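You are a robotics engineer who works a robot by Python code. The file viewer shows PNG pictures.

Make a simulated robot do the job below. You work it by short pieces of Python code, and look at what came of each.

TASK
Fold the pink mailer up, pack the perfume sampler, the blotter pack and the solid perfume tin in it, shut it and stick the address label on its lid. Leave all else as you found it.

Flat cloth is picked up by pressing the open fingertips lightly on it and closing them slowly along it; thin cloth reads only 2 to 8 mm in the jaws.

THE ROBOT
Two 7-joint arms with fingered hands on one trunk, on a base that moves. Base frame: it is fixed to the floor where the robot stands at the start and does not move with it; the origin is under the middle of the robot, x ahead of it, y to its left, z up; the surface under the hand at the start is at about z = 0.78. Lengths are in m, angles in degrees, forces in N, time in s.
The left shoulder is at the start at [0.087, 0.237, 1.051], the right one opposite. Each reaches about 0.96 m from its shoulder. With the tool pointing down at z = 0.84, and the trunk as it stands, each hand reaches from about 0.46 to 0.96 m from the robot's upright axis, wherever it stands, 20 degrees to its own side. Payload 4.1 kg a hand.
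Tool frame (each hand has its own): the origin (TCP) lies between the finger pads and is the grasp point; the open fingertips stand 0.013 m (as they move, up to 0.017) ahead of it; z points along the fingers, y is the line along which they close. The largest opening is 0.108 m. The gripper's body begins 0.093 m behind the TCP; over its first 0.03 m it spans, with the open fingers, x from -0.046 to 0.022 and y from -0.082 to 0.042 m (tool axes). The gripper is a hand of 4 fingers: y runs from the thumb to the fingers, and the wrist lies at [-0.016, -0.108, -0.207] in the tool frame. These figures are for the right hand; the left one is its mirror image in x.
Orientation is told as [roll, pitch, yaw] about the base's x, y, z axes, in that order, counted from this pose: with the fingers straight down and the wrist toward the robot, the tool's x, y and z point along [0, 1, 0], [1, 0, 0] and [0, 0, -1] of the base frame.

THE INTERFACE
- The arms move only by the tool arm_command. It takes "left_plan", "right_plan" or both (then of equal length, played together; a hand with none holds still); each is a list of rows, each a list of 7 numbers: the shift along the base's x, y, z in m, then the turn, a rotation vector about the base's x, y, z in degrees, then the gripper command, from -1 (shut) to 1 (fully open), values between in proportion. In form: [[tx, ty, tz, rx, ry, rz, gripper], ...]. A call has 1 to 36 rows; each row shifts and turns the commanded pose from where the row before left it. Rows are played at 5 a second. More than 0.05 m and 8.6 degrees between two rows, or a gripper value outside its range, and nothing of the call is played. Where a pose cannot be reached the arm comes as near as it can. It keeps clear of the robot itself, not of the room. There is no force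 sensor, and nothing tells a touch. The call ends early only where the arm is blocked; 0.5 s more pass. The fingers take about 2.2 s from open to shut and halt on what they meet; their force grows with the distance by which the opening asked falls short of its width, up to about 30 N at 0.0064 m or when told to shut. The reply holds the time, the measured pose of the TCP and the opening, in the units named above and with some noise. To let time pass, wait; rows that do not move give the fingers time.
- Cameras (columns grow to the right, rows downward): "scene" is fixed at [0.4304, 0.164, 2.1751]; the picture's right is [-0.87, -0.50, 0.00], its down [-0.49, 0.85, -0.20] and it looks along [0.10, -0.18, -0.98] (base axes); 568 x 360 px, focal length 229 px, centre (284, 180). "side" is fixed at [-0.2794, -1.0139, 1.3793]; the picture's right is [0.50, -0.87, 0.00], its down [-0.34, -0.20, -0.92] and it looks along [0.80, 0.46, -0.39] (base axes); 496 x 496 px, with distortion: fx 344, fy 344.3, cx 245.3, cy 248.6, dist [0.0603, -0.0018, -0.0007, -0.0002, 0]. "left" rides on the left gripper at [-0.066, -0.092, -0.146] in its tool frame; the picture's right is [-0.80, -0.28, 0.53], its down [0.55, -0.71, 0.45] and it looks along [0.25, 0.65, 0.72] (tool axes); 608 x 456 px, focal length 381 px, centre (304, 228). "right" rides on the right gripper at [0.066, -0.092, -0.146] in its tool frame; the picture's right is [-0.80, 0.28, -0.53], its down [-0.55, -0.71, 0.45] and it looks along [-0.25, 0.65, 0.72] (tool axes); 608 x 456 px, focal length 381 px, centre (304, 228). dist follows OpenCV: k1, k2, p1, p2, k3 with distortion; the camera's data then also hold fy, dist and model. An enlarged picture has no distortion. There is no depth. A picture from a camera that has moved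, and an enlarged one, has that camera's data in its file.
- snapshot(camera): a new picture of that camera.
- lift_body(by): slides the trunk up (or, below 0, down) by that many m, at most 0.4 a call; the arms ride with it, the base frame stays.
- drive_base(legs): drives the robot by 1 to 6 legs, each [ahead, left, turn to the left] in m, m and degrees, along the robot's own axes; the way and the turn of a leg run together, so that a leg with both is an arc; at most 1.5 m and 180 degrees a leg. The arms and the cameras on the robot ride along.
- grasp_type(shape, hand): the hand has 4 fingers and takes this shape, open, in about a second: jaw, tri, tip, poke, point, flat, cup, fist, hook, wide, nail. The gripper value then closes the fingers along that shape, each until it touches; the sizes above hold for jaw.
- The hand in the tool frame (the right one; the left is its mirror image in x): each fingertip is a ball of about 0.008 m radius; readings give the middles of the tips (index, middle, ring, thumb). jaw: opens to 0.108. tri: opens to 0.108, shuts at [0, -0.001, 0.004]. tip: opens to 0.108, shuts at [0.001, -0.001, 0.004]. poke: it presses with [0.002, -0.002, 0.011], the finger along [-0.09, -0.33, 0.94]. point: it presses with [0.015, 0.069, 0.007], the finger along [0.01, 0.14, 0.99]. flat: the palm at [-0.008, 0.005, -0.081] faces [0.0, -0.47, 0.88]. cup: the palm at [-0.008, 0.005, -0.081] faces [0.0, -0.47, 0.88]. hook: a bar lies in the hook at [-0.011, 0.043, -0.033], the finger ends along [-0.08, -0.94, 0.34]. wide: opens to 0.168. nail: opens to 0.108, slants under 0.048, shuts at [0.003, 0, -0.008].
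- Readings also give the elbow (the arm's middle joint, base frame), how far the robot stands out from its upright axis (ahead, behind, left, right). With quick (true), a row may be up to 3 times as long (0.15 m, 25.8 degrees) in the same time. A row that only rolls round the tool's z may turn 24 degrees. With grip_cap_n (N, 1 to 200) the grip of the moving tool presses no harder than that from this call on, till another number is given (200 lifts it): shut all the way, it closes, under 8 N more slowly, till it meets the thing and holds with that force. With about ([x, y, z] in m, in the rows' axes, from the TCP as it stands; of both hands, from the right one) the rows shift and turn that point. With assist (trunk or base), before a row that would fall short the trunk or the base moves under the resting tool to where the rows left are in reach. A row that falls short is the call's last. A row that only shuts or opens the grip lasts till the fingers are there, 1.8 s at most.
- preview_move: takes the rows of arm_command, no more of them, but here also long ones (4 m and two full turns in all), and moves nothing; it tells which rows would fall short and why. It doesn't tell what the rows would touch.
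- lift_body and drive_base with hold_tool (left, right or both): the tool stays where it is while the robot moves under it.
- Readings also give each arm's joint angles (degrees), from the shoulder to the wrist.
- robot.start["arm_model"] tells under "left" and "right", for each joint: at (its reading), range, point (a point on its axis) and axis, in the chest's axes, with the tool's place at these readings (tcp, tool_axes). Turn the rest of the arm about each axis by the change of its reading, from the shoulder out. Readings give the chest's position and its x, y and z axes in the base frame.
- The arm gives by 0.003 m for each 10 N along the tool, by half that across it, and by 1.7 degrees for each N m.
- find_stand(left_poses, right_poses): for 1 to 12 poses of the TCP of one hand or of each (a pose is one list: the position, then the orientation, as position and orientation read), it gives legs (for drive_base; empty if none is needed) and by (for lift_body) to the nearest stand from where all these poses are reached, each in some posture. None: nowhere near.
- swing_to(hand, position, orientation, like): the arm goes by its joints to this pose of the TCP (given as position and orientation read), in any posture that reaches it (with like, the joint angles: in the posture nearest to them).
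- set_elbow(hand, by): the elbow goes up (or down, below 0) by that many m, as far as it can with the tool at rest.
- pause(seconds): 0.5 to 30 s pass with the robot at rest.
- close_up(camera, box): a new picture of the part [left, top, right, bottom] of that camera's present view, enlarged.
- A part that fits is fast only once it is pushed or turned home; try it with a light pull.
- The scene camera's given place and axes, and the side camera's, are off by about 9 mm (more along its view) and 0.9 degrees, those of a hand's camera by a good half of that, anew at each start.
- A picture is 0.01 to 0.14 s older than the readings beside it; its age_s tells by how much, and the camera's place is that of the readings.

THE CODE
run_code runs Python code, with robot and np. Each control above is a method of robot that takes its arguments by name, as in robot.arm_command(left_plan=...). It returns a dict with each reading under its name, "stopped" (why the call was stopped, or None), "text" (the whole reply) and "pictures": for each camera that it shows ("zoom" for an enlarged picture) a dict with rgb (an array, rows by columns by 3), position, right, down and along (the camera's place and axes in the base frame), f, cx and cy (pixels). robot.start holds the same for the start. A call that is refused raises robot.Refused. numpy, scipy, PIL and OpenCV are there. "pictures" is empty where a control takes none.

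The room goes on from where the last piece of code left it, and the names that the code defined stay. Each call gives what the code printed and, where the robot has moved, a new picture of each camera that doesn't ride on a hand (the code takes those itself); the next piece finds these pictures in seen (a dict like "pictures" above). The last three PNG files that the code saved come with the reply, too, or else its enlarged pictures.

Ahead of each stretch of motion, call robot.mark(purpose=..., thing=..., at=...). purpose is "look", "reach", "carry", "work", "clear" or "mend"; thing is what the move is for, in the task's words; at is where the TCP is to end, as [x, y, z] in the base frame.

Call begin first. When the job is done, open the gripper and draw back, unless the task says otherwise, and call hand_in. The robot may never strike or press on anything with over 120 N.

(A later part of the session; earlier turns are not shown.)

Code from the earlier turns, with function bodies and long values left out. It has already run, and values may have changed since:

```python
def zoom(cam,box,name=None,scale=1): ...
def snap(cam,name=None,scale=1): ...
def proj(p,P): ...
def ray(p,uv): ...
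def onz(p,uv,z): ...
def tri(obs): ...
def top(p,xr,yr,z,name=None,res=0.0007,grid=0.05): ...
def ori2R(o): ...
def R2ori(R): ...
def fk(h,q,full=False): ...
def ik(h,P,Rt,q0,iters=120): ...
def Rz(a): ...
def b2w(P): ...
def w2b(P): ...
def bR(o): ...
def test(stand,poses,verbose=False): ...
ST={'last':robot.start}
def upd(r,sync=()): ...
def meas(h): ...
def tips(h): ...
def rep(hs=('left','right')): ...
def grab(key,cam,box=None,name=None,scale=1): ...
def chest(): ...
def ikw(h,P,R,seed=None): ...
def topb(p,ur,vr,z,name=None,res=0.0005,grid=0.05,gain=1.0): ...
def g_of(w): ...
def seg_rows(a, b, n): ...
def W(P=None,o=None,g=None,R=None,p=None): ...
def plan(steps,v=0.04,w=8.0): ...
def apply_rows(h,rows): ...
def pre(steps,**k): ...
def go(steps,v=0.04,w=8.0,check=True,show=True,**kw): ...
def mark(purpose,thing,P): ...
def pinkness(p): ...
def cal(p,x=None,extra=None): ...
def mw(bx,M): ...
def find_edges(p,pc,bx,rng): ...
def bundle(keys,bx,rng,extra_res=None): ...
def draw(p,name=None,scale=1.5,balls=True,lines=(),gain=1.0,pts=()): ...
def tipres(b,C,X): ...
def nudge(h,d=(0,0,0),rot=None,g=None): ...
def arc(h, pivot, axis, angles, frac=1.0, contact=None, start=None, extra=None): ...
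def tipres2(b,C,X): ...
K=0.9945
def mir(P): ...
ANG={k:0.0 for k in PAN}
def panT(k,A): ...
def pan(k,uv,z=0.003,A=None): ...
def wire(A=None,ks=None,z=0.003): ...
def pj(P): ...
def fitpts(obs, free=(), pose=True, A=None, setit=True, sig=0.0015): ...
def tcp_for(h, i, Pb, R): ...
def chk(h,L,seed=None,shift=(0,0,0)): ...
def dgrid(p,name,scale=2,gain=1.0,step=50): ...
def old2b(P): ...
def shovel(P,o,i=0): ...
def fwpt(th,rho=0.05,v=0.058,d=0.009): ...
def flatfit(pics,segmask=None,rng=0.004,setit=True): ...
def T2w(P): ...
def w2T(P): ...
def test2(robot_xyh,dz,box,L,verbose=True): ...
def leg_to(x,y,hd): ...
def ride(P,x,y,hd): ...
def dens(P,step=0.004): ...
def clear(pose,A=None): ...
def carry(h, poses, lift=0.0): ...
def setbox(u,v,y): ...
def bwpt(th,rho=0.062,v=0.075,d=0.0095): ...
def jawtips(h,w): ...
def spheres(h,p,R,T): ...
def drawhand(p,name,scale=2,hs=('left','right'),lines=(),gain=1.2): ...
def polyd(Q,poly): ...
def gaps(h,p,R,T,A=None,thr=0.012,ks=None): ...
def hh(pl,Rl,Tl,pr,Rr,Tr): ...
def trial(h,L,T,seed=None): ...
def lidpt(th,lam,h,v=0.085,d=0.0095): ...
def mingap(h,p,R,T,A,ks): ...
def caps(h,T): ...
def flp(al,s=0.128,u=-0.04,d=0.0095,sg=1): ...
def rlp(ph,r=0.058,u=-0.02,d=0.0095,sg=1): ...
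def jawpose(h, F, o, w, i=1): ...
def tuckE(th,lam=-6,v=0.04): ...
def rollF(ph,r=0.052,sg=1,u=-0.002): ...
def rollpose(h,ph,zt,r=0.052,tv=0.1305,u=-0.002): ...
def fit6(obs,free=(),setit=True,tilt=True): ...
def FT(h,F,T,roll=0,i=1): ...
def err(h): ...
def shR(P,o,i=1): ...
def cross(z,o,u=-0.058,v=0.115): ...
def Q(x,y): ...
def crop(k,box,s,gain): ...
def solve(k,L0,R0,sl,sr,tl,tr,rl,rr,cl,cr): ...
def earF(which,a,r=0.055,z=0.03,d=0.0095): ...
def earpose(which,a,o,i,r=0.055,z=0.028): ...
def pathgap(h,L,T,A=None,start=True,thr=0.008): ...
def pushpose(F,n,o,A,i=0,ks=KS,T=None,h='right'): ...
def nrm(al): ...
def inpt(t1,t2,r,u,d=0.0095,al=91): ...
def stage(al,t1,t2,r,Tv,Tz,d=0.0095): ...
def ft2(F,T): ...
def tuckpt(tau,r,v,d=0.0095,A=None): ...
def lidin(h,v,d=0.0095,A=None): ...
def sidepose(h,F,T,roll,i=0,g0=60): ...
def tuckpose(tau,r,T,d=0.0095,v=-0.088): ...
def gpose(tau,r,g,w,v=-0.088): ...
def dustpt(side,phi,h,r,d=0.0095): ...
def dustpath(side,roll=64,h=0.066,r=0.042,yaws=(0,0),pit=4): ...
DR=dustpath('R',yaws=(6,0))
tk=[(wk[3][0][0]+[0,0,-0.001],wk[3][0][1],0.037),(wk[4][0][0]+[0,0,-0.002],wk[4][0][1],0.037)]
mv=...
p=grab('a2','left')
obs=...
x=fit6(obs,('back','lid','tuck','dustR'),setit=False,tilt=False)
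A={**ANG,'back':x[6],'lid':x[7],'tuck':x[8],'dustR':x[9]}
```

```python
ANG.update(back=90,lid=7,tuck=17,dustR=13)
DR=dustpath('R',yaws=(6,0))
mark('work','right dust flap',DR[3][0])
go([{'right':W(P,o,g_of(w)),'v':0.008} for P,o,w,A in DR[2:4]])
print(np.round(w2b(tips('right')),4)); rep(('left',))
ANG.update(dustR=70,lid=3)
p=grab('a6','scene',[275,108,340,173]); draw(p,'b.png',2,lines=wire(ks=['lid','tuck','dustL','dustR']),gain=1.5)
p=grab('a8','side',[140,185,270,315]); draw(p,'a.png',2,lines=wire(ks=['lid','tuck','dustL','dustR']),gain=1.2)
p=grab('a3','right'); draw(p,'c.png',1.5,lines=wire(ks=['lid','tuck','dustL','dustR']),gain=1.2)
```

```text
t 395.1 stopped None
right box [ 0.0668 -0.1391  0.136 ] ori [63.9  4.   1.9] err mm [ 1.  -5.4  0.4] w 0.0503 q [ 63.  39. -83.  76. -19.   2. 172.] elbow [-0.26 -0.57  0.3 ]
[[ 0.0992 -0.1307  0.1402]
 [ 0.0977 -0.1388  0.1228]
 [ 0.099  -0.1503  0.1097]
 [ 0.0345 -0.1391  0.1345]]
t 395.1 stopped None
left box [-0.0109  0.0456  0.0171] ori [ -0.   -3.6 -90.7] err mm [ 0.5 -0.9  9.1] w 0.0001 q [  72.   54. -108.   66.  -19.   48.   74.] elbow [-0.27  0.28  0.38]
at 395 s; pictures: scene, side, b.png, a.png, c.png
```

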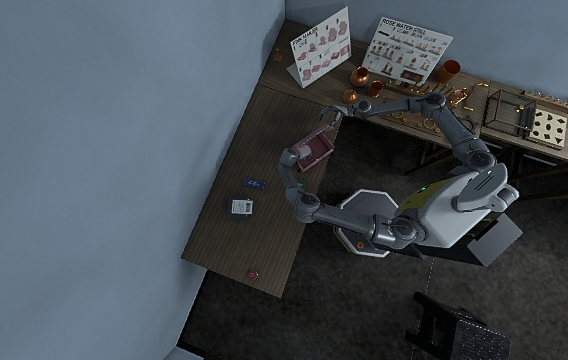

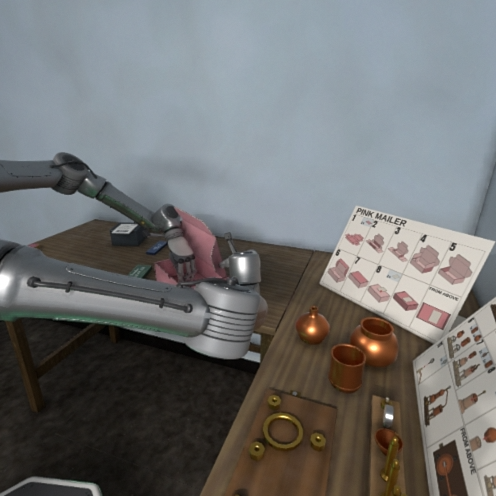

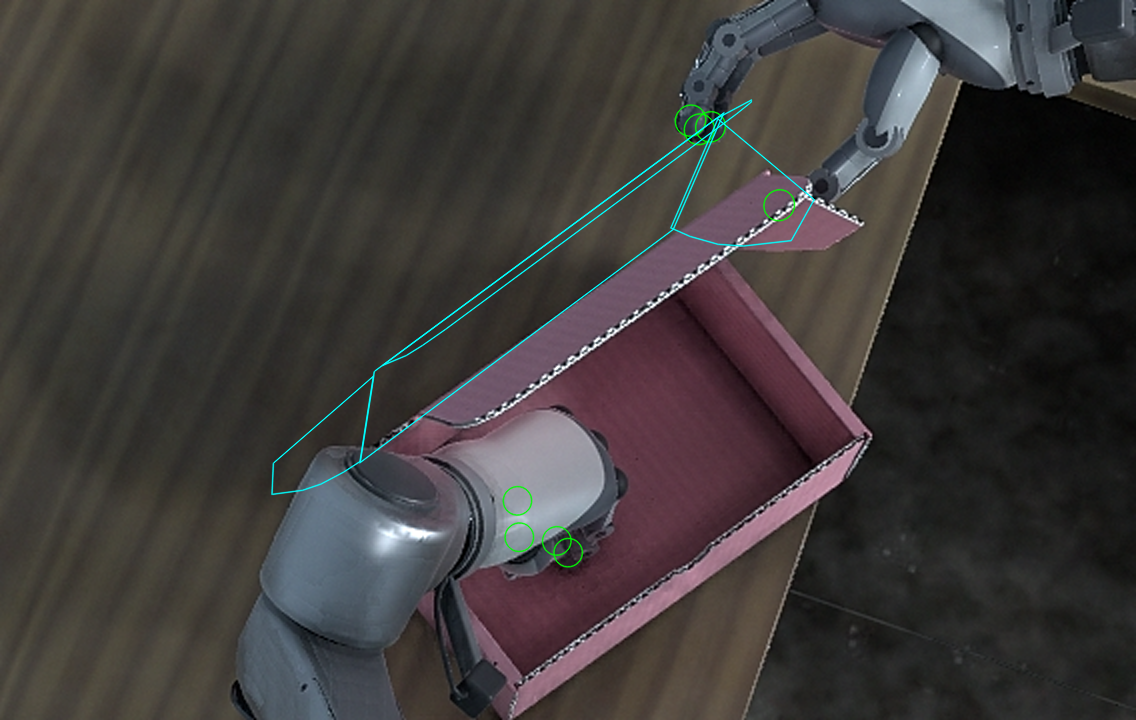

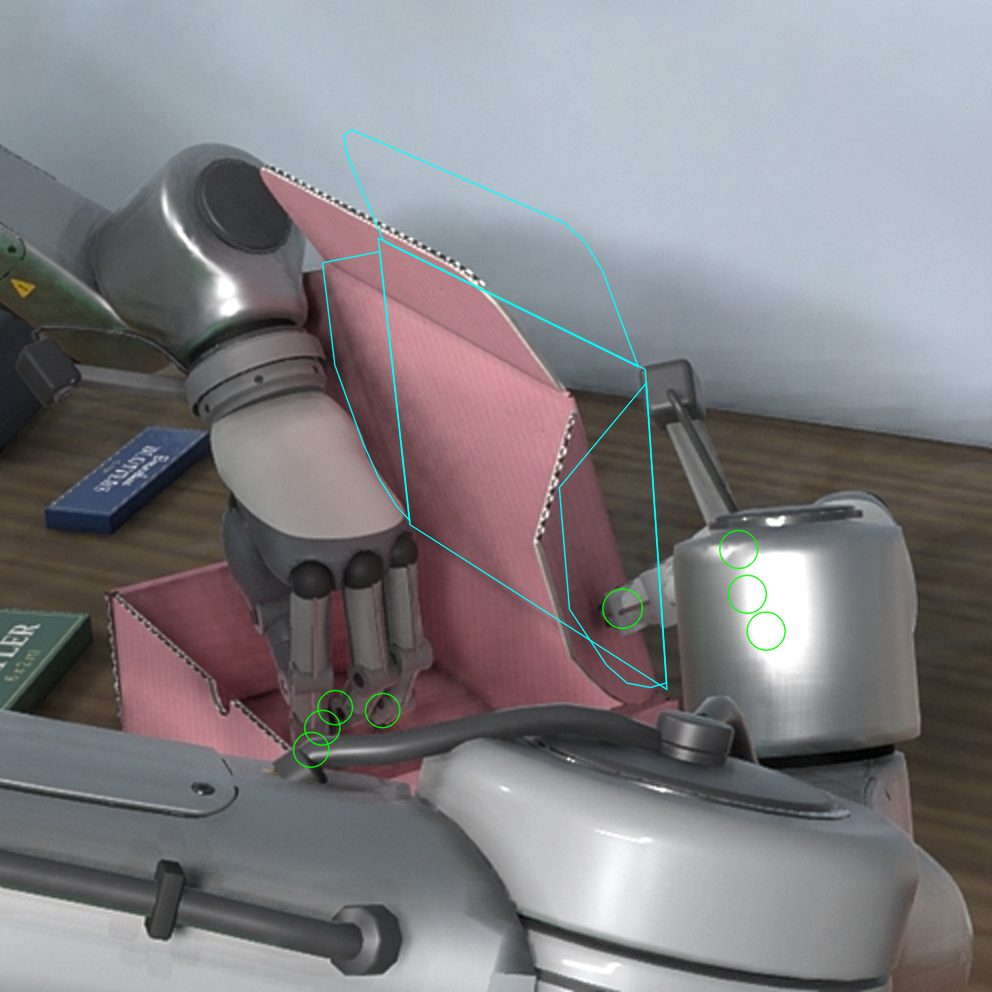

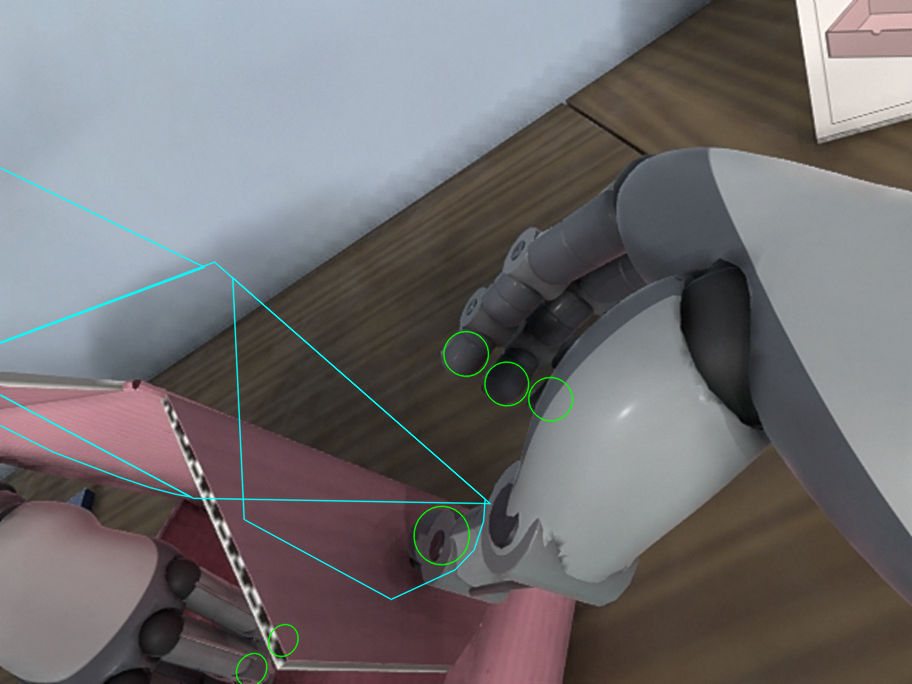

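```python
obs=[('a8','lid',(0.2993,-0.1112),0.003,(567,398),2),
('a8','lid',(0.2993,0.106),0.003,(326,262),2),
('a8','dustR',(0.2705,-0.1732),0.003,(537,541),2),
('a8','dustR',(0.216,-0.1732),0.003,(569,655),2),
('a8','tuck',(0.3648,0.088),0.003,(270,171),2),
('a8','front',(-0.1488,0.119),0.0,(113,598),2),
('a6','lid',(0.2993,-0.1112),0.0,(768,171),2),
('a6','dustR',(0.2705,-0.1732),0.0015,(862,223),2),
('a6','front',(-0.1488,-0.119),0.0015,(866,436),2),
('a6','front',(-0.1488,0.119),0.0015,(517,685),2),
('a3','dustR',(0.2705,-0.1732),0.0015,(280,667),1.5),
('a3','lid',(0.2993,-0.1112),0.0,(138,381),1.5),
]
ANG.update(back=90,lid=17,tuck=17,dustR=58)
x=fit6(obs,('lid','tuck','dustR'),setit=False,tilt=False)
A={**ANG,'lid':x[6],'tuck':x[7],'dustR':x[8]}
print(gaps('right',*meas('right'),ST['last']['right_fingertips'],A),gaps('left',*meas('left'),ST['last']['left_fingertips'],A))
Rp,tp=panT('dustR',A); print('thumb in flap',(w2b(tips('right')[3])-tp)@Rp/[K,K,1]-[0.1492,-0.1112,0])
print(robot.start['arm_model']['right']['range'],robot.start['arm_model']['left']['range'])
print(ST['last']['text'])
```

```text
shift mm [-3.7  1.3  0. ] yaw -2.05 roll -0.00 pitch -0.00 {'lid': 14.8, 'tuck': 16.6, 'dustR': 51.8} rms 1.2 max 2.6 at 11
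{'dustR': 'th -3'} {'floor': 'f0 1', 'lid': 'wrist 7', 'tuck': 'wrist 12', 'dustL': 'wrist -10', 'TABLE': 'f0 4'}
thumb in flap [ 0.0703 -0.0376 -0.0055]
[[-66.0, 170.0], [-23.0, 147.0], [-147.0, 147.0], [2.0, 144.0], [-164.0, 164.0], [-115.0, 115.0], [-172.0, 172.0]] [[-66.0, 170.0], [-23.0, 147.0], [-147.0, 147.0], [2.0, 144.0], [-164.0, 164.0], [-115.0, 115.0], [-172.0, 172.0]]
time: 395.1
left_position: [0.544, -0.282, 0.7971]
left_orientation: [0.0, -3.6, -112.7]
left_grip_width: 0.0001
left_shape: jaw
left_fingertips: [[-0.0119, 0.0086, 0.0058], [0.0105, -0.0091, -0.0025], [0.0284, 0.0037, 0.0], [-0.0041, 0.0062, -0.0021]]
left_joint angles: [72.2, 53.5, -107.8, 65.5, -18.9, 48.5, 74.0]
left_elbow: [0.3933, 0.0369, 1.1599]
right_position: [0.5468, -0.4824, 0.916]
right_orientation: [63.9, 4.0, -20.1]
right_grip_width: 0.0503
right_shape: jaw
right_fingertips: [[0.009, 0.0323, 0.0037], [-0.0102, 0.0317, 0.0042], [-0.027, 0.0335, -0.0004], [-0.0029, -0.0321, 0.0026]]
right_joint angles: [62.6, 39.3, -82.6, 76.0, -18.9, 2.4, 171.5]
right_elbow: [0.0853, -0.7628, 1.0765]
right joints allow a turn about the tool's z of: [40.0, -70.0]
trunk travel left (down, up): [-0.697, 0.243]
robot x, y, heading: [-0.155, -0.2362, -22.5]
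stands out: [0.809, 0.289, 0.541, 0.473]
chest position: [-0.1478, -0.2404, 1.1884]
chest axes: [[0.9236, -0.3833, -0.0035], [0.3833, 0.9236, 0.0005], [0.0031, -0.0018, 1.0]]
at 395 s; pictures: none, as the robot has not moved
```

```python
x=fit6(obs,('lid','tuck','dustR'),setit=True,tilt=False)
def dpose(side,phi,w,o,h=0.07,r=0.038,d=0.0085,**a):
    hd='left' if side=='L' else 'right'; sv=dict(ANG); ANG.update(a); F,n,A=dustpt(side,phi,h,r,d); ANG.update(sv)
    return jawpose(hd,F,o,w,3),o,w,A
L=[dpose('R',54,0.05,[63,-2,3],back=90,lid=6),dpose('R',65,0.05,[62,-8,3],back=89,lid=0),dpose('R',92,0.05,[62,-8,2],back=88,lid=-1,r=0.04)]
for P,o,w,A in L: print(np.round(P,3),o,gaps('right',b2w(P),bR(o),jawtips('right',w),A))
mark('work','right dust flap',L[-1][0])
go([{'right':W(P,o,g_of(w)),'v':0.008} for P,o,w,A in L])
print(np.round(w2b(tips('right')),4)); rep(('left',))
ANG.update(dustR=92,lid=0,back=88)
p=grab('a6','scene',[275,108,340,173]); draw(p,'b.png',2,lines=wire(ks=['lid','tuck','dustL','dustR','front']),gain=1.5)
p=grab('a8','side',[140,185,270,315]); draw(p,'a.png',2,lines=wire(ks=['lid','tuck','dustL','dustR','front']),gain=1.2)
p=grab('a3','right'); draw(p,'c.png',1.5,lines=wire(ks=['lid','tuck','dustL','dustR']),gain=1.2)
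```

```text
shift mm [-3.7  1.3  0. ] yaw -2.05 roll -0.00 pitch -0.00 {'lid': 14.8, 'tuck': 16.6, 'dustR': 51.8} rms 1.2 max 2.6 at 11
[ 0.077 -0.139  0.145] [63, -2, 3] {'dustR': 'th -1'}
[ 0.08  -0.134  0.152] [62, -8, 3] {'dustR': 'th -1'}
[ 0.075 -0.118  0.153] [62, -8, 2] {'dustR': 'th -1'}
t 397.0 stopped None
right box [ 0.0755 -0.121   0.1543] ori [61.8 -8.3  2.4] err mm [ 0.7 -3.5  0.9] w 0.0509 q [ 57.  37. -74.  82. -13.  -9. 149.] elbow [-0.24 -0.58  0.26]
[[ 0.1062 -0.1122  0.1651]
 [ 0.1084 -0.1208  0.148 ]
 [ 0.1125 -0.1326  0.1358]
 [ 0.0433 -0.1212  0.1452]]
t 397.0 stopped None
left box [-0.0087  0.0441  0.0171] ori [  0.1  -3.8 -88.5] err mm [ 0.6 -0.8  9.1] w 0.0001 q [  72.   54. -108.   66.  -19.   49.   74.] elbow [-0.27  0.27  0.38]
at 397 s; pictures: scene, side, b.png, a.png, c.png
```

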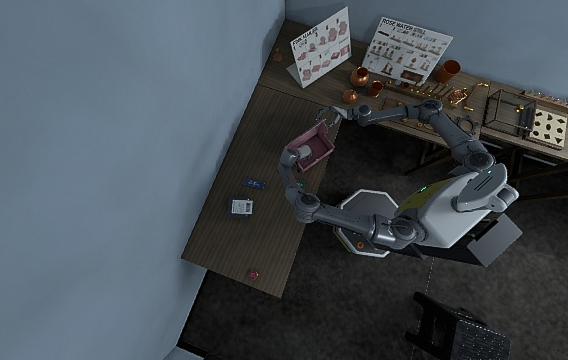

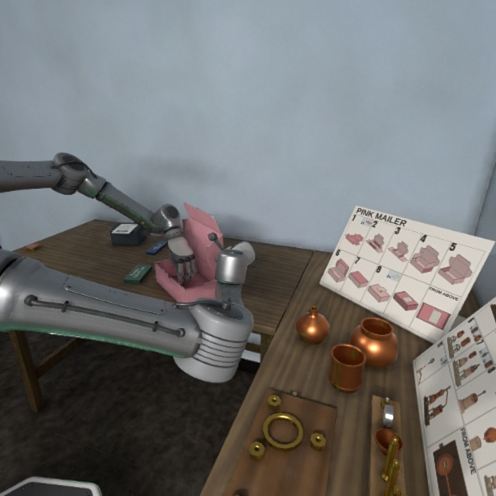

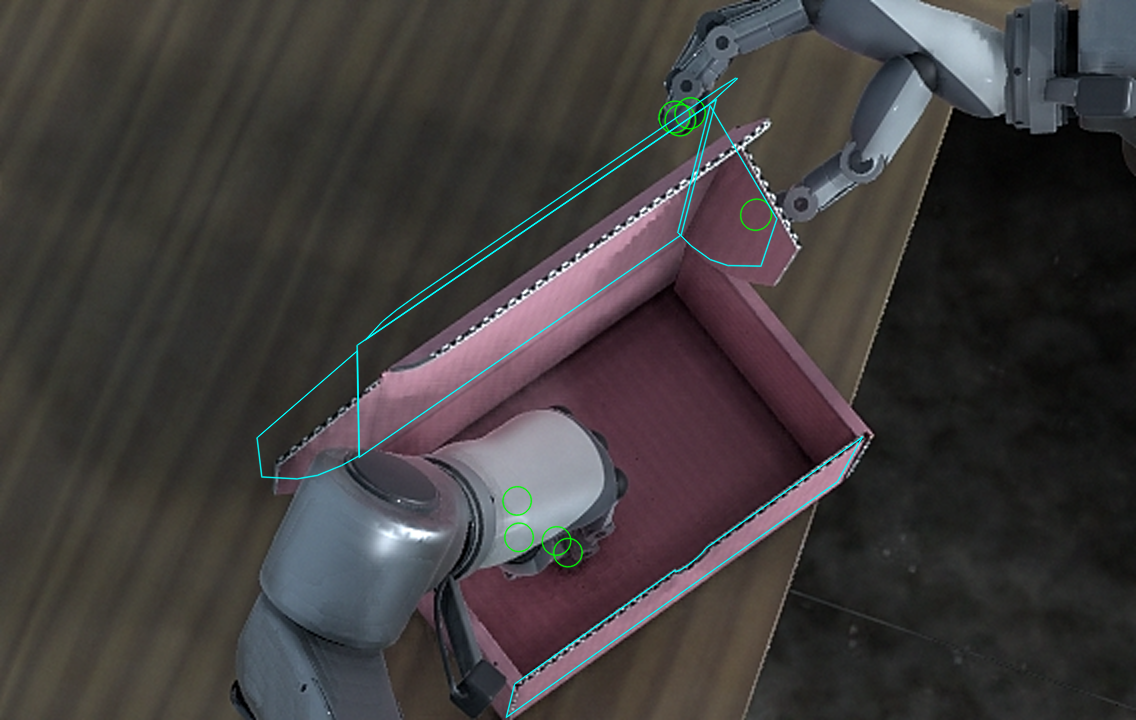

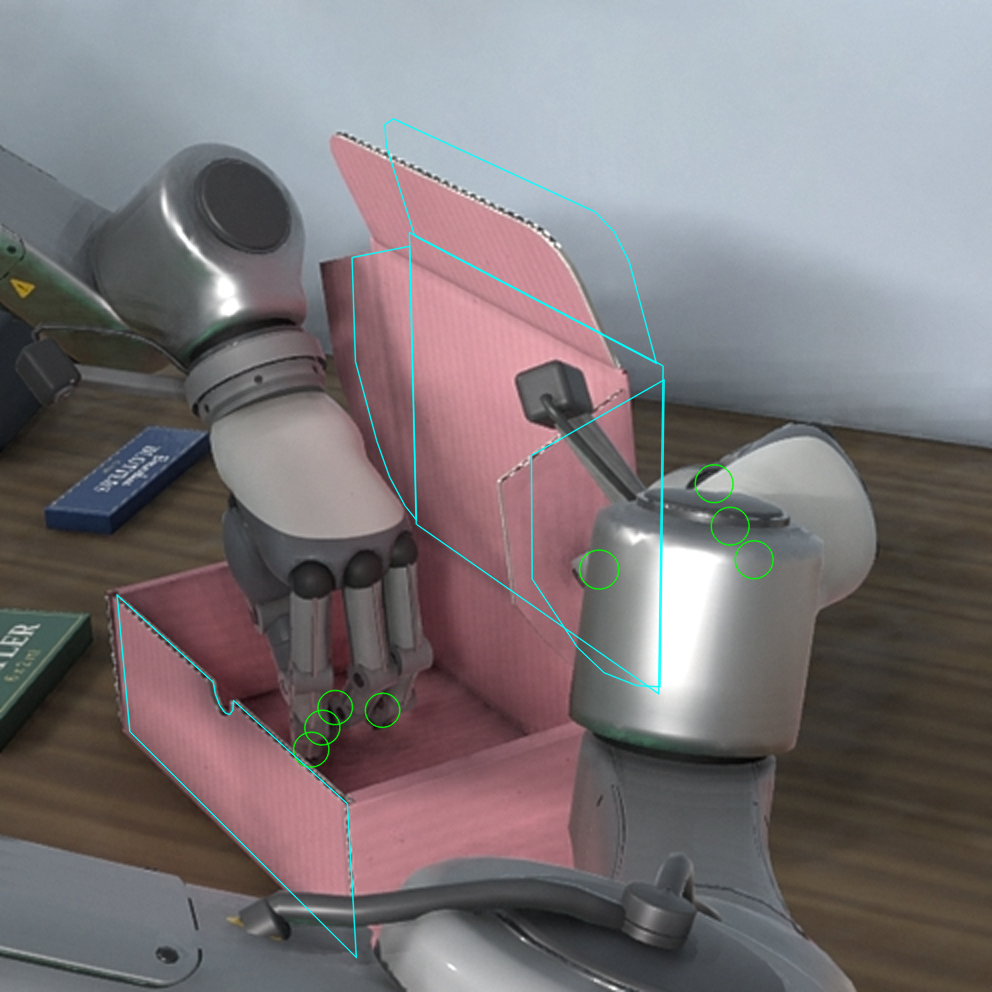

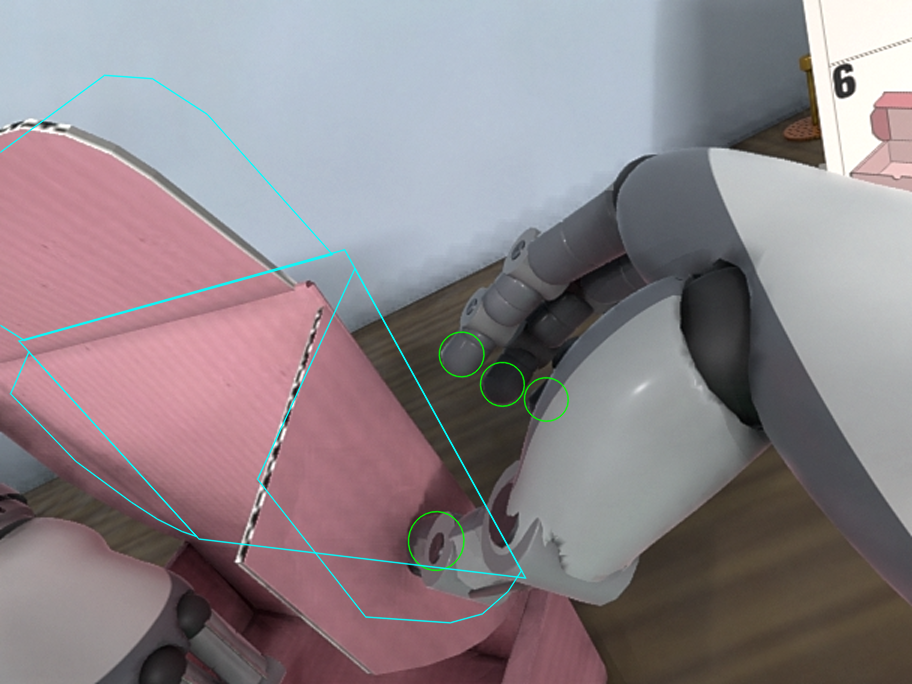

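```python
obs=[('a8','lid',(0.2993,-0.1112),0.003,(624,374),2),
('a8','lid',(0.2993,0.1112),0.003,(371,241),2),
('a8','dustR',(0.2705,-0.1732),0.0015,(500,482),2),
('a8','dustL',(0.2705,0.1732),0.003,(320,263),2),
('a8','front',(-0.1488,0.119),0.0,(113,598),2),
('a8','front',(-0.1488,-0.119),0.0015,(350,801),2),
('a6','dustR',(0.2705,-0.1732),0.0015,(799,247),2),
('a6','dustL',(0.2705,0.1732),0.0015,(275,466),2),
('a6','front',(-0.1488,-0.119),0.0015,(866,436),2),
('a6','front',(-0.1488,0.119),0.0015,(517,685),2),
('a3','dustR',(0.2705,-0.1732),0.0015,(240,561),1.5),
('a3','dustR',(0.216,-0.1732),0.0,(371,673),1.5),
('a3','lid',(0.2993,-0.1112),0.0,(311,283),1.5),
]
ANG.update(back=90,lid=4)
x=fit6(obs,('lid','dustR','dustL','back'),setit=True,tilt=False)
Rp,tp=panT('dustR',ANG); print('thumb in flap',(w2b(tips('right')[3])-tp)@Rp/[K,K,1]-[0.1492,-0.1112,0])
L=[dpose('R',120,0.046,[62,-7,1],h=0.072,r=0.028,lid=3),dpose('R',145,0.032,[62,-5,0],h=0.072,r=0.031,lid=2),dpose('R',166,0.012,[62,-3,0],h=0.072,r=0.035,lid=2)]
for P,o,w,A in L: print(np.round(P,3),o,gaps('right',b2w(P),bR(o),jawtips('right',w),A))
```

```text
shift mm [ 1.1 -0.2  0. ] yaw 0.35 roll -0.00 pitch 0.00 {'lid': 1.8, 'dustR': 90.9, 'dustL': -0.2, 'back': 92.3} rms 0.6 max 1.6 at 8
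thumb in flap [ 0.0745 -0.027  -0.0096]
[ 0.069 -0.105  0.149] [62, -7, 1] {'dustR': 'th -1'}
[ 0.068 -0.092  0.148] [62, -5, 0] {'dustR': 'th -1'}
[ 0.066 -0.081  0.146] [62, -3, 0] {'lid': 'f2 2', 'dustR': 'th -1'}
at 397 s; pictures: none, as the robot has not moved
```

```python
off=np.array([-0.0005,0.003,-0.0005])
mark('work','right dust flap',L[-1][0])
go([{'right':W(P+off,o,g_of(w)),'v':0.007} for P,o,w,A in L]+[{'right':W(L[-1][0]+off+[0.002,0.001,0],L[-1][1],-1),'n':3}],grip_cap_n=14)
print(np.round(w2b(tips('right')),4)); rep(('left',))
ANG.update(dustR=172,lid=1)
p=grab('a6','scene',[275,108,340,173]); draw(p,'b.png',2,lines=wire(ks=['lid','tuck','dustL','dustR','front']),gain=1.5)
p=grab('a8','side',[140,185,270,315]); draw(p,'a.png',2,lines=wire(ks=['lid','tuck','dustL','dustR','front']),gain=1.2)
p=grab('a3','right'); draw(p,'c.png',1.5,lines=wire(ks=['lid','tuck','dustL','dustR']),gain=1.2)
```

```text
t 400.0 stopped None
right box [ 0.0676 -0.0802  0.1464] ori [61.9 -3.3 -0.2] err mm [-0.2 -2.9  1.1] w 0.0158 q [ 60.  33. -78.  83.  -5. -15. 148.] elbow [-0.24 -0.55  0.27]
[[ 0.0792 -0.0738  0.1529]
 [ 0.0818 -0.0823  0.1369]
 [ 0.0841 -0.0933  0.124 ]
 [ 0.0575 -0.0777  0.1468]]
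t 400.0 stopped None
left box [-0.0096  0.0438  0.0161] ori [  0.1  -3.8 -88.9] err mm [ 0.4 -1.4  8.1] w 0.0001 q [  72.   54. -108.   66.  -19.   48.   74.] elbow [-0.27  0.28  0.38]
at 400 s; pictures: scene, side, b.png, a.png, c.png
```

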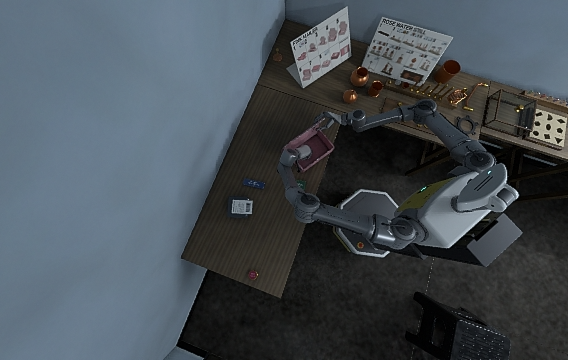

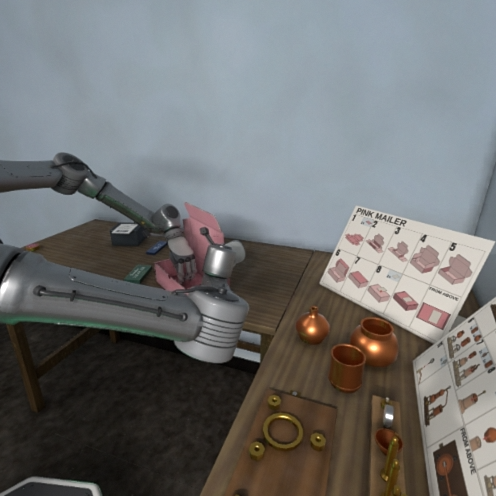

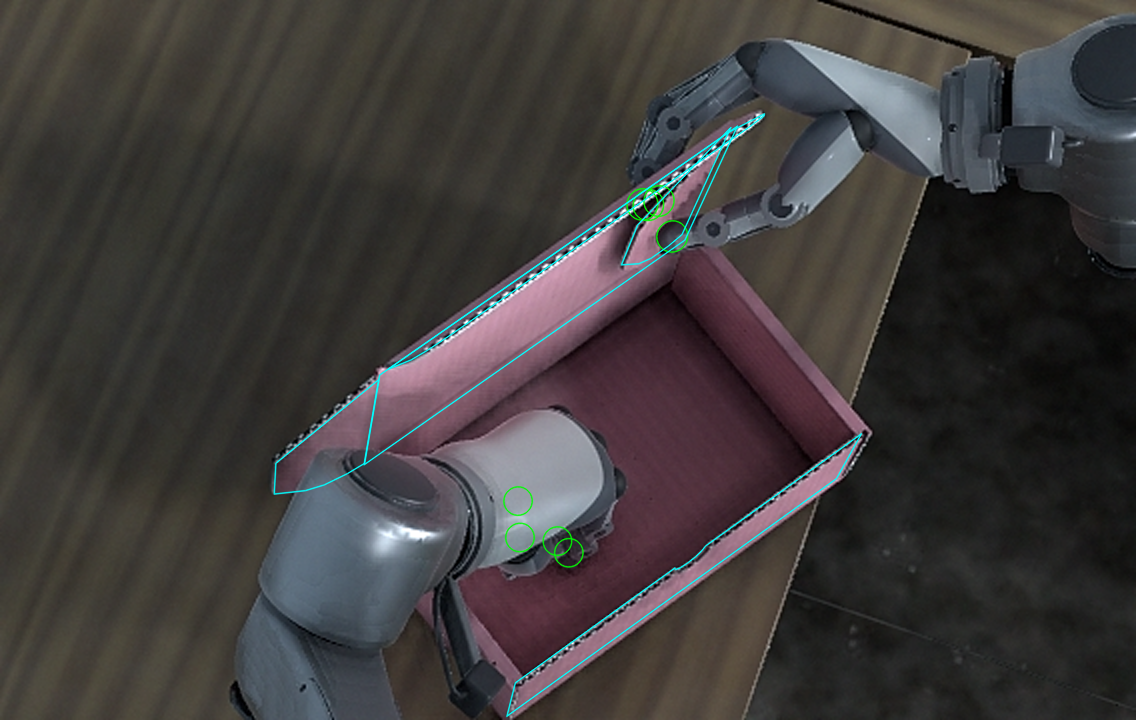

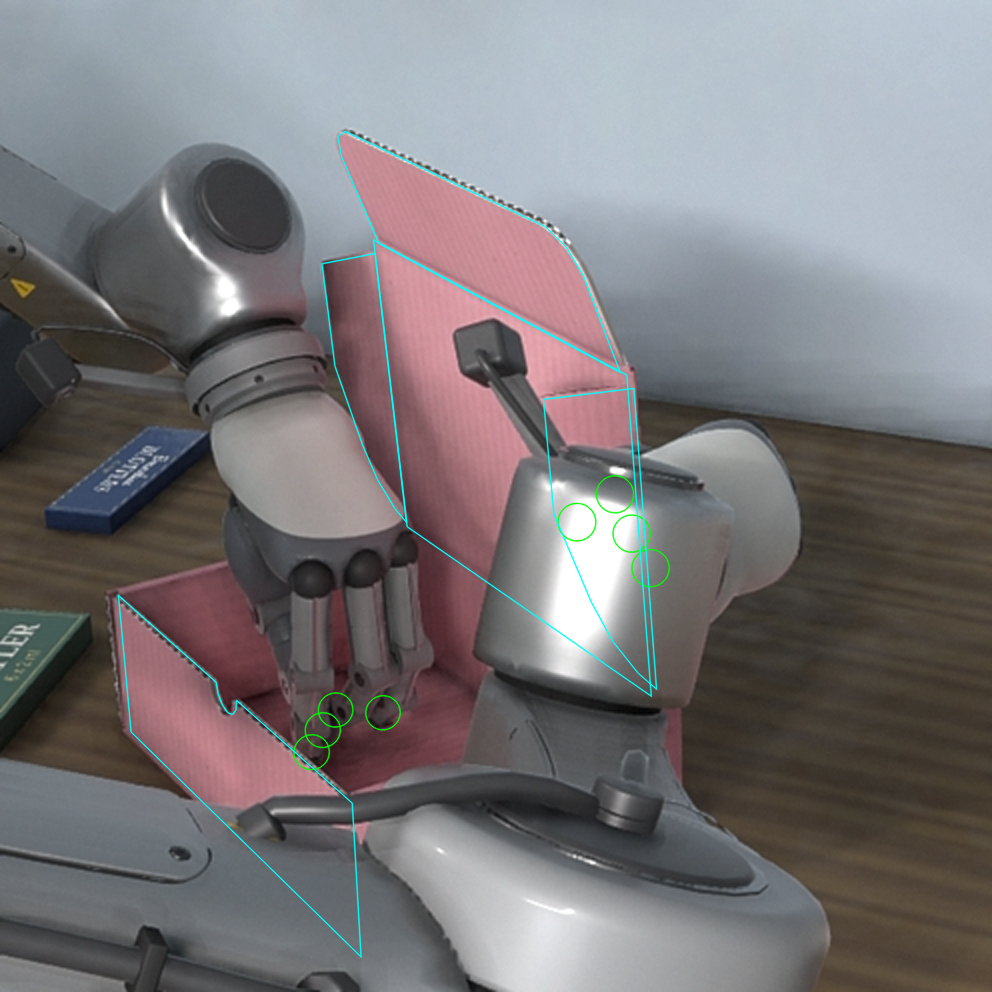

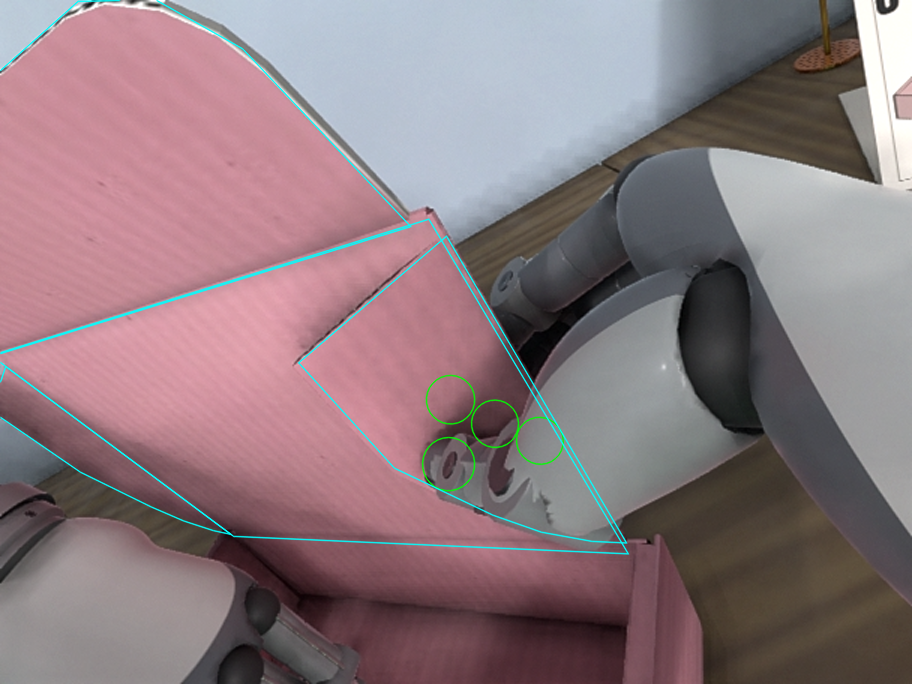

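```python
ANG.update(dustR=88,lid=1,back=92,tuck=17)
def tpose(tau,r,o,w=0.045,v=-0.086,hd='right',**a):
    A={**ANG,**a,'tuck':tau}; F=tuckpt(tau,r,v,0.0095,A); n=(tuckpt(tau,r,v,0.0195,A)-F)/0.01
    return pushpose(F,n,o,A,3,['tuck'],jawtips(hd,w),hd) if tau<70 else jawpose(hd,F,o,w,3),o,w,A
TS=[tpose(17,0.050,[62,-8,0],lid=0),tpose(40,0.047,[62,-8,0],lid=2),tpose(60,0.043,[62,-8,0],lid=3),tpose(80,0.039,[62,-8,0],lid=2),tpose(98,0.036,[62,-8,0],lid=1)]
back=[(L[1][0]+[-0.002,-0.004,0],[62,-5,0],0.036),(L[0][0]+[-0.003,-0.012,0.002],[62,-7,0],0.048),([0.075,-0.142,0.19],[62,-8,0],0.048),([0.115,-0.135,0.262],[62,-8,0],0.045),(TS[0][0]+[0.010,0,0.003],[62,-8,0],0.045)]
q=ST['last']['right_joint angles']
for P,o,w,A in [b+({},) for b in back[2:]]+TS:
    q,ep,er,mg=ikw('right',b2w(P),bR(o),q)
    print(A.get('tuck'),np.round(P,3),o,'th',np.round(P+ori2R(o)@jawtips('right',w)[3],3),'q',np.round(q).astype(int),'mg %d'%mg,'!!' if ep>0.002 or er>1 else '',gaps('right',b2w(P),bR(o),jawtips('right',w),A))
print(pathgap('right',back[2:],jawtips('right',0.046),start=False))
print(gaps('left',*meas('left'),ST['last']['left_fingertips'],TS[3][3],thr=0.03))
pre([{'right':W(P,o,g_of(w))} for P,o,w in back]+[{'right':W(P,o,g_of(w))} for P,o,w,A in TS])
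```

```text
None [ 0.075 -0.142  0.19 ] [62, -8, 0] th [ 0.044 -0.141  0.182] q [ 46  31 -49  95  32 -28  90] mg 49  {}
None [ 0.115 -0.135  0.262] [62, -8, 0] th [ 0.085 -0.134  0.254] q [ 53  29 -42  91  43 -35  81] mg 51  {}
None [ 0.106 -0.087  0.285] [62, -8, 0] th [ 0.076 -0.086  0.277] q [ 54  21 -39  90  37 -41  82] mg 44  {}
17 [ 0.096 -0.087  0.282] [62, -8, 0] th [ 0.066 -0.086  0.274] q [ 52  21 -38  92  36 -43  82] mg 43  {'tuck': 'th 0'}
40 [ 0.068 -0.087  0.27 ] [62, -8, 0] th [ 0.038 -0.086  0.263] q [ 48  20 -38  98  32 -45  84] mg 43  {'tuck': 'th -0'}
60 [ 0.056 -0.087  0.256] [62, -8, 0] th [ 0.026 -0.086  0.249] q [ 46  20 -38 100  30 -45  84] mg 42  {'tuck': 'th -0'}
80 [ 0.056 -0.087  0.243] [62, -8, 0] th [ 0.026 -0.086  0.236] q [ 45  19 -38  99  29 -44  83] mg 42  {'tuck': 'th 0'}
98 [ 0.059 -0.087  0.232] [62, -8, 0] th [ 0.029 -0.086  0.225] q [ 44  19 -38  98  29 -43  82] mg 42  {'tuck': 'th 0'}
{}
{'floor': 'f0 -0', 'lid': 'wrist 26', 'tuck': 'wrist 8', 'spineL': 'th 23', 'inL': 'th 23', 'dustL': 'wrist 14', 'TABLE': 'f0 3'}
14 rows; every row is in reach
at 400 s; pictures: scene, side
```

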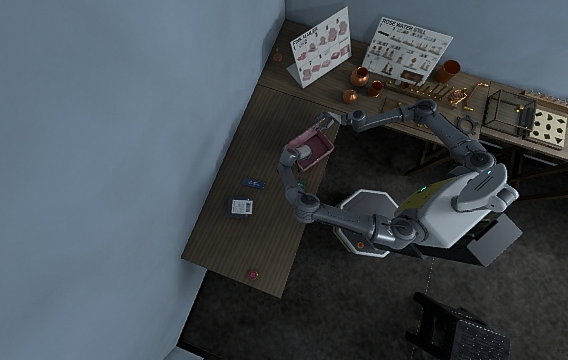

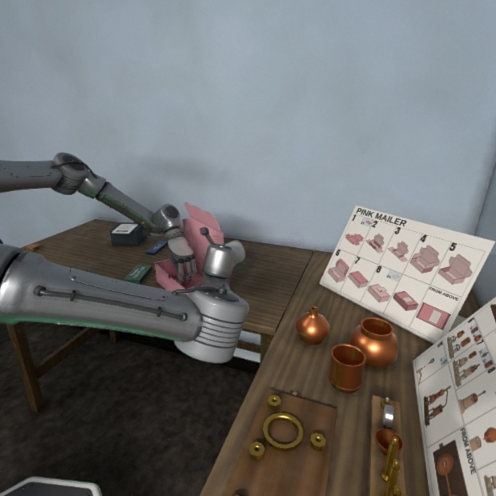

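```python
off=np.array([0,0.002,-0.001])
mark('clear','right dust flap',back[2][0])
go([{'right':W(P,o,g_of(w)),'v':0.012 if i<2 else 0.03,'n':2} for i,(P,o,w) in enumerate(back[:3])],grip_cap_n=200,show=False)
mark('reach','tuck flap',back[4][0])
go([{'right':W(P+off,o,g_of(w)),'v':0.03} for P,o,w in back[3:]],show=False)
p=grab('a6','scene',[275,108,340,173]); draw(p,'b.png',2,lines=wire(ks=['lid','tuck','dustL','dustR','front']),gain=1.5)
p=grab('a8','side',[140,185,270,315]); draw(p,'a.png',2,lines=wire(ks=['lid','tuck','dustL','dustR','front']),gain=1.2)
p=grab('a3','right'); draw(p,'c.png',1.5,lines=wire(ks=['lid','tuck','dustL','dustR']),gain=1.2)
rep()
```

```text
t 403.7 stopped None
left box [-0.0096  0.0437  0.0161] ori [  0.2  -3.8 -88.9] err mm [ 0.5 -1.5  8.1] w 0.0001 q [  72.   54. -108.   66.  -19.   48.   74.] elbow [-0.27  0.28  0.38]
right box [ 0.1053 -0.0884  0.2843] ori [62.  -8.1 -0.3] err mm [-0.4 -3.2  0.5] w 0.0454 q [ 75.  39. -81.  86.   8. -16. 146.] elbow [-0.21 -0.56  0.37]
at 404 s; pictures: scene, side, b.png, a.png, c.png
```

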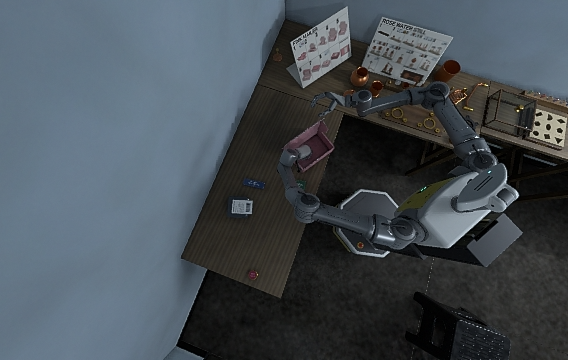

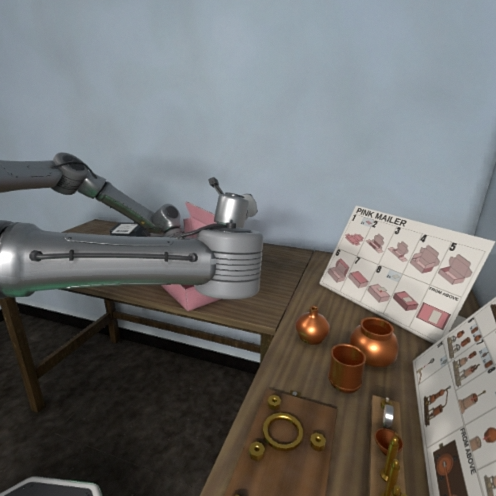

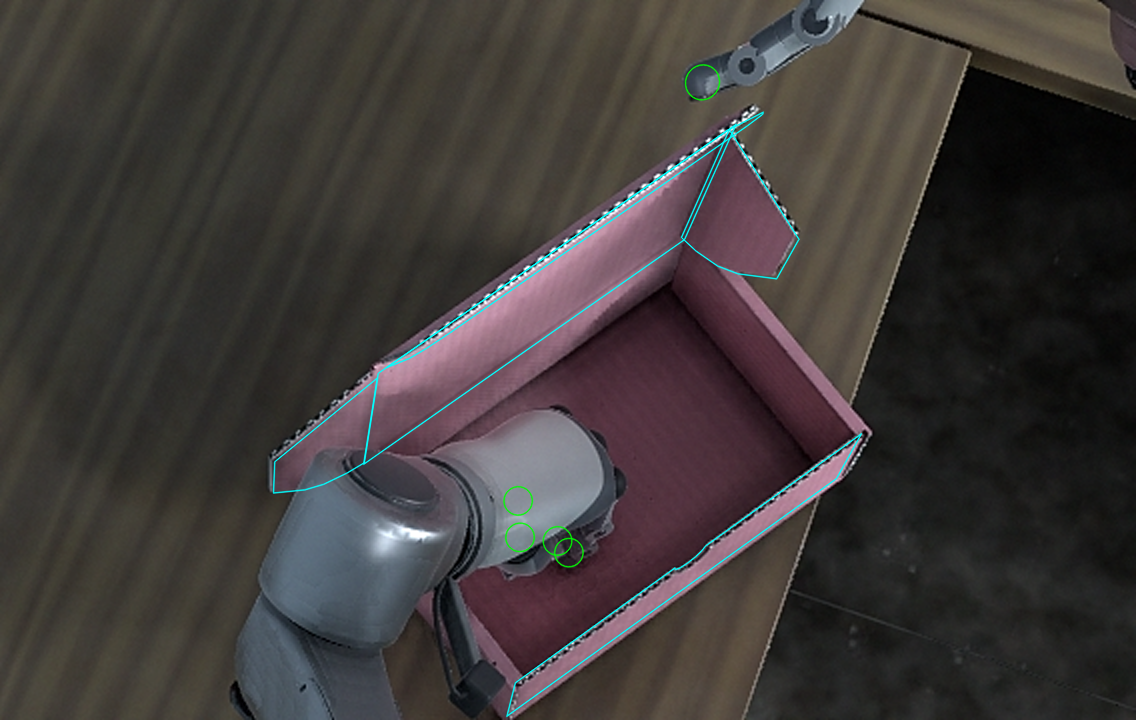

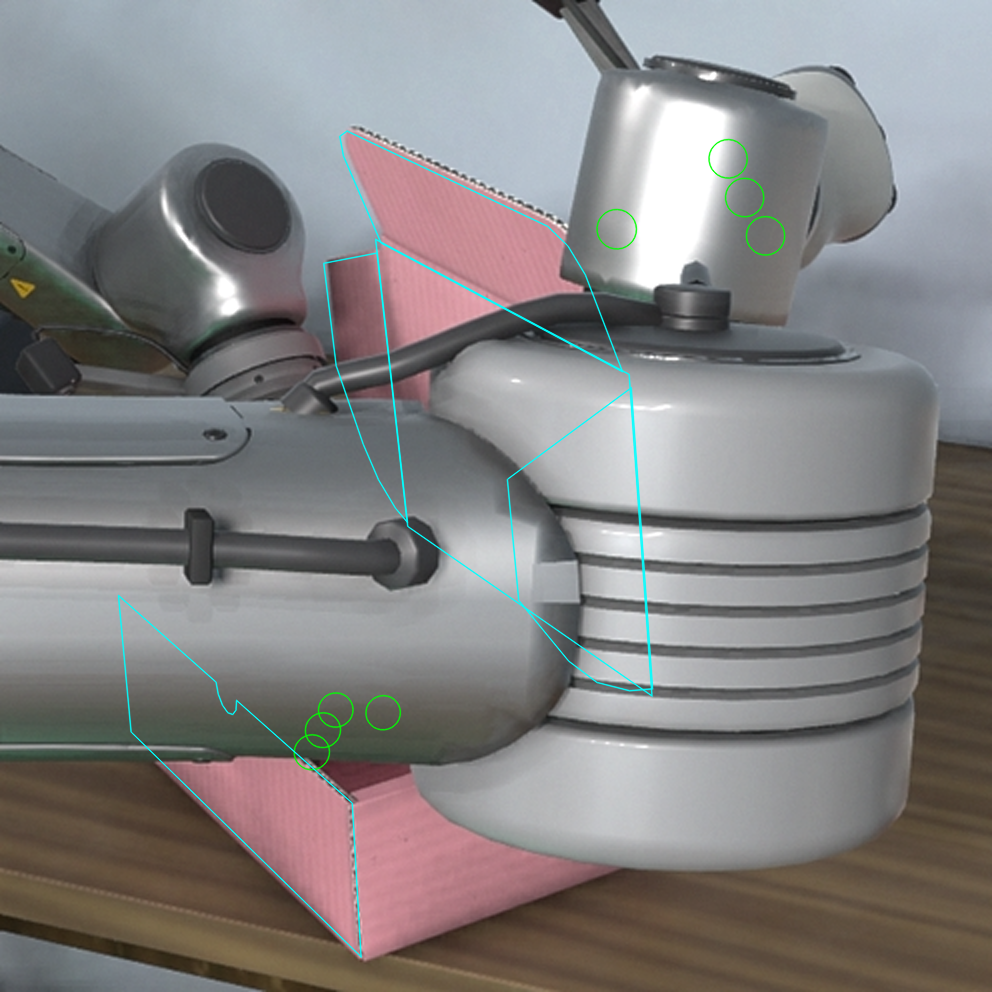

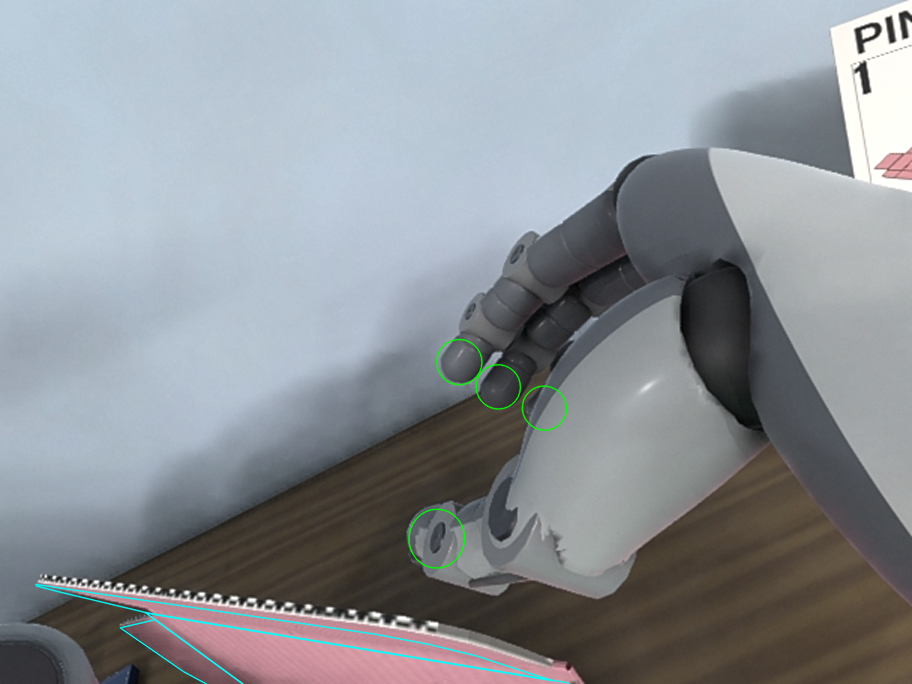

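```python
off=np.array([0,0.006,-0.002])
mark('work','tuck flap',TS[-1][0])
go([{'right':W(P+off,o,g_of(w)),'v':0.010} for P,o,w,A in TS[:4]])
print(np.round(w2b(tips('right')),4))
ANG.update(tuck=80,lid=2)
p=grab('a6','scene',[275,108,340,173]); draw(p,'b.png',2,lines=wire(ks=['lid','tuck','dustL','dustR','front']),gain=1.5)
p=grab('a8','side',[140,185,270,315]); draw(p,'a.png',1.5,lines=wire(ks=['lid','tuck','dustL','dustR','front']),gain=1.2)
p=grab('a3','right'); draw(p,'c.png',1.5,lines=wire(ks=['lid','tuck','dustL','dustR']),gain=1.2)
```

```text
t 406.2 stopped None
right box [ 0.0556 -0.0827  0.2441] ori [62.2 -7.9 -0.3] err mm [-0.2 -1.6  2.9] w 0.0442 q [ 68.  40. -78.  95.  -0. -23. 148.] elbow [-0.22 -0.57  0.33]
[[ 0.0847 -0.0752  0.254 ]
 [ 0.0874 -0.0832  0.2386]
 [ 0.0893 -0.0956  0.2247]
 [ 0.0274 -0.0806  0.2378]]
at 406 s; pictures: scene, side, b.png, a.png, c.png
```

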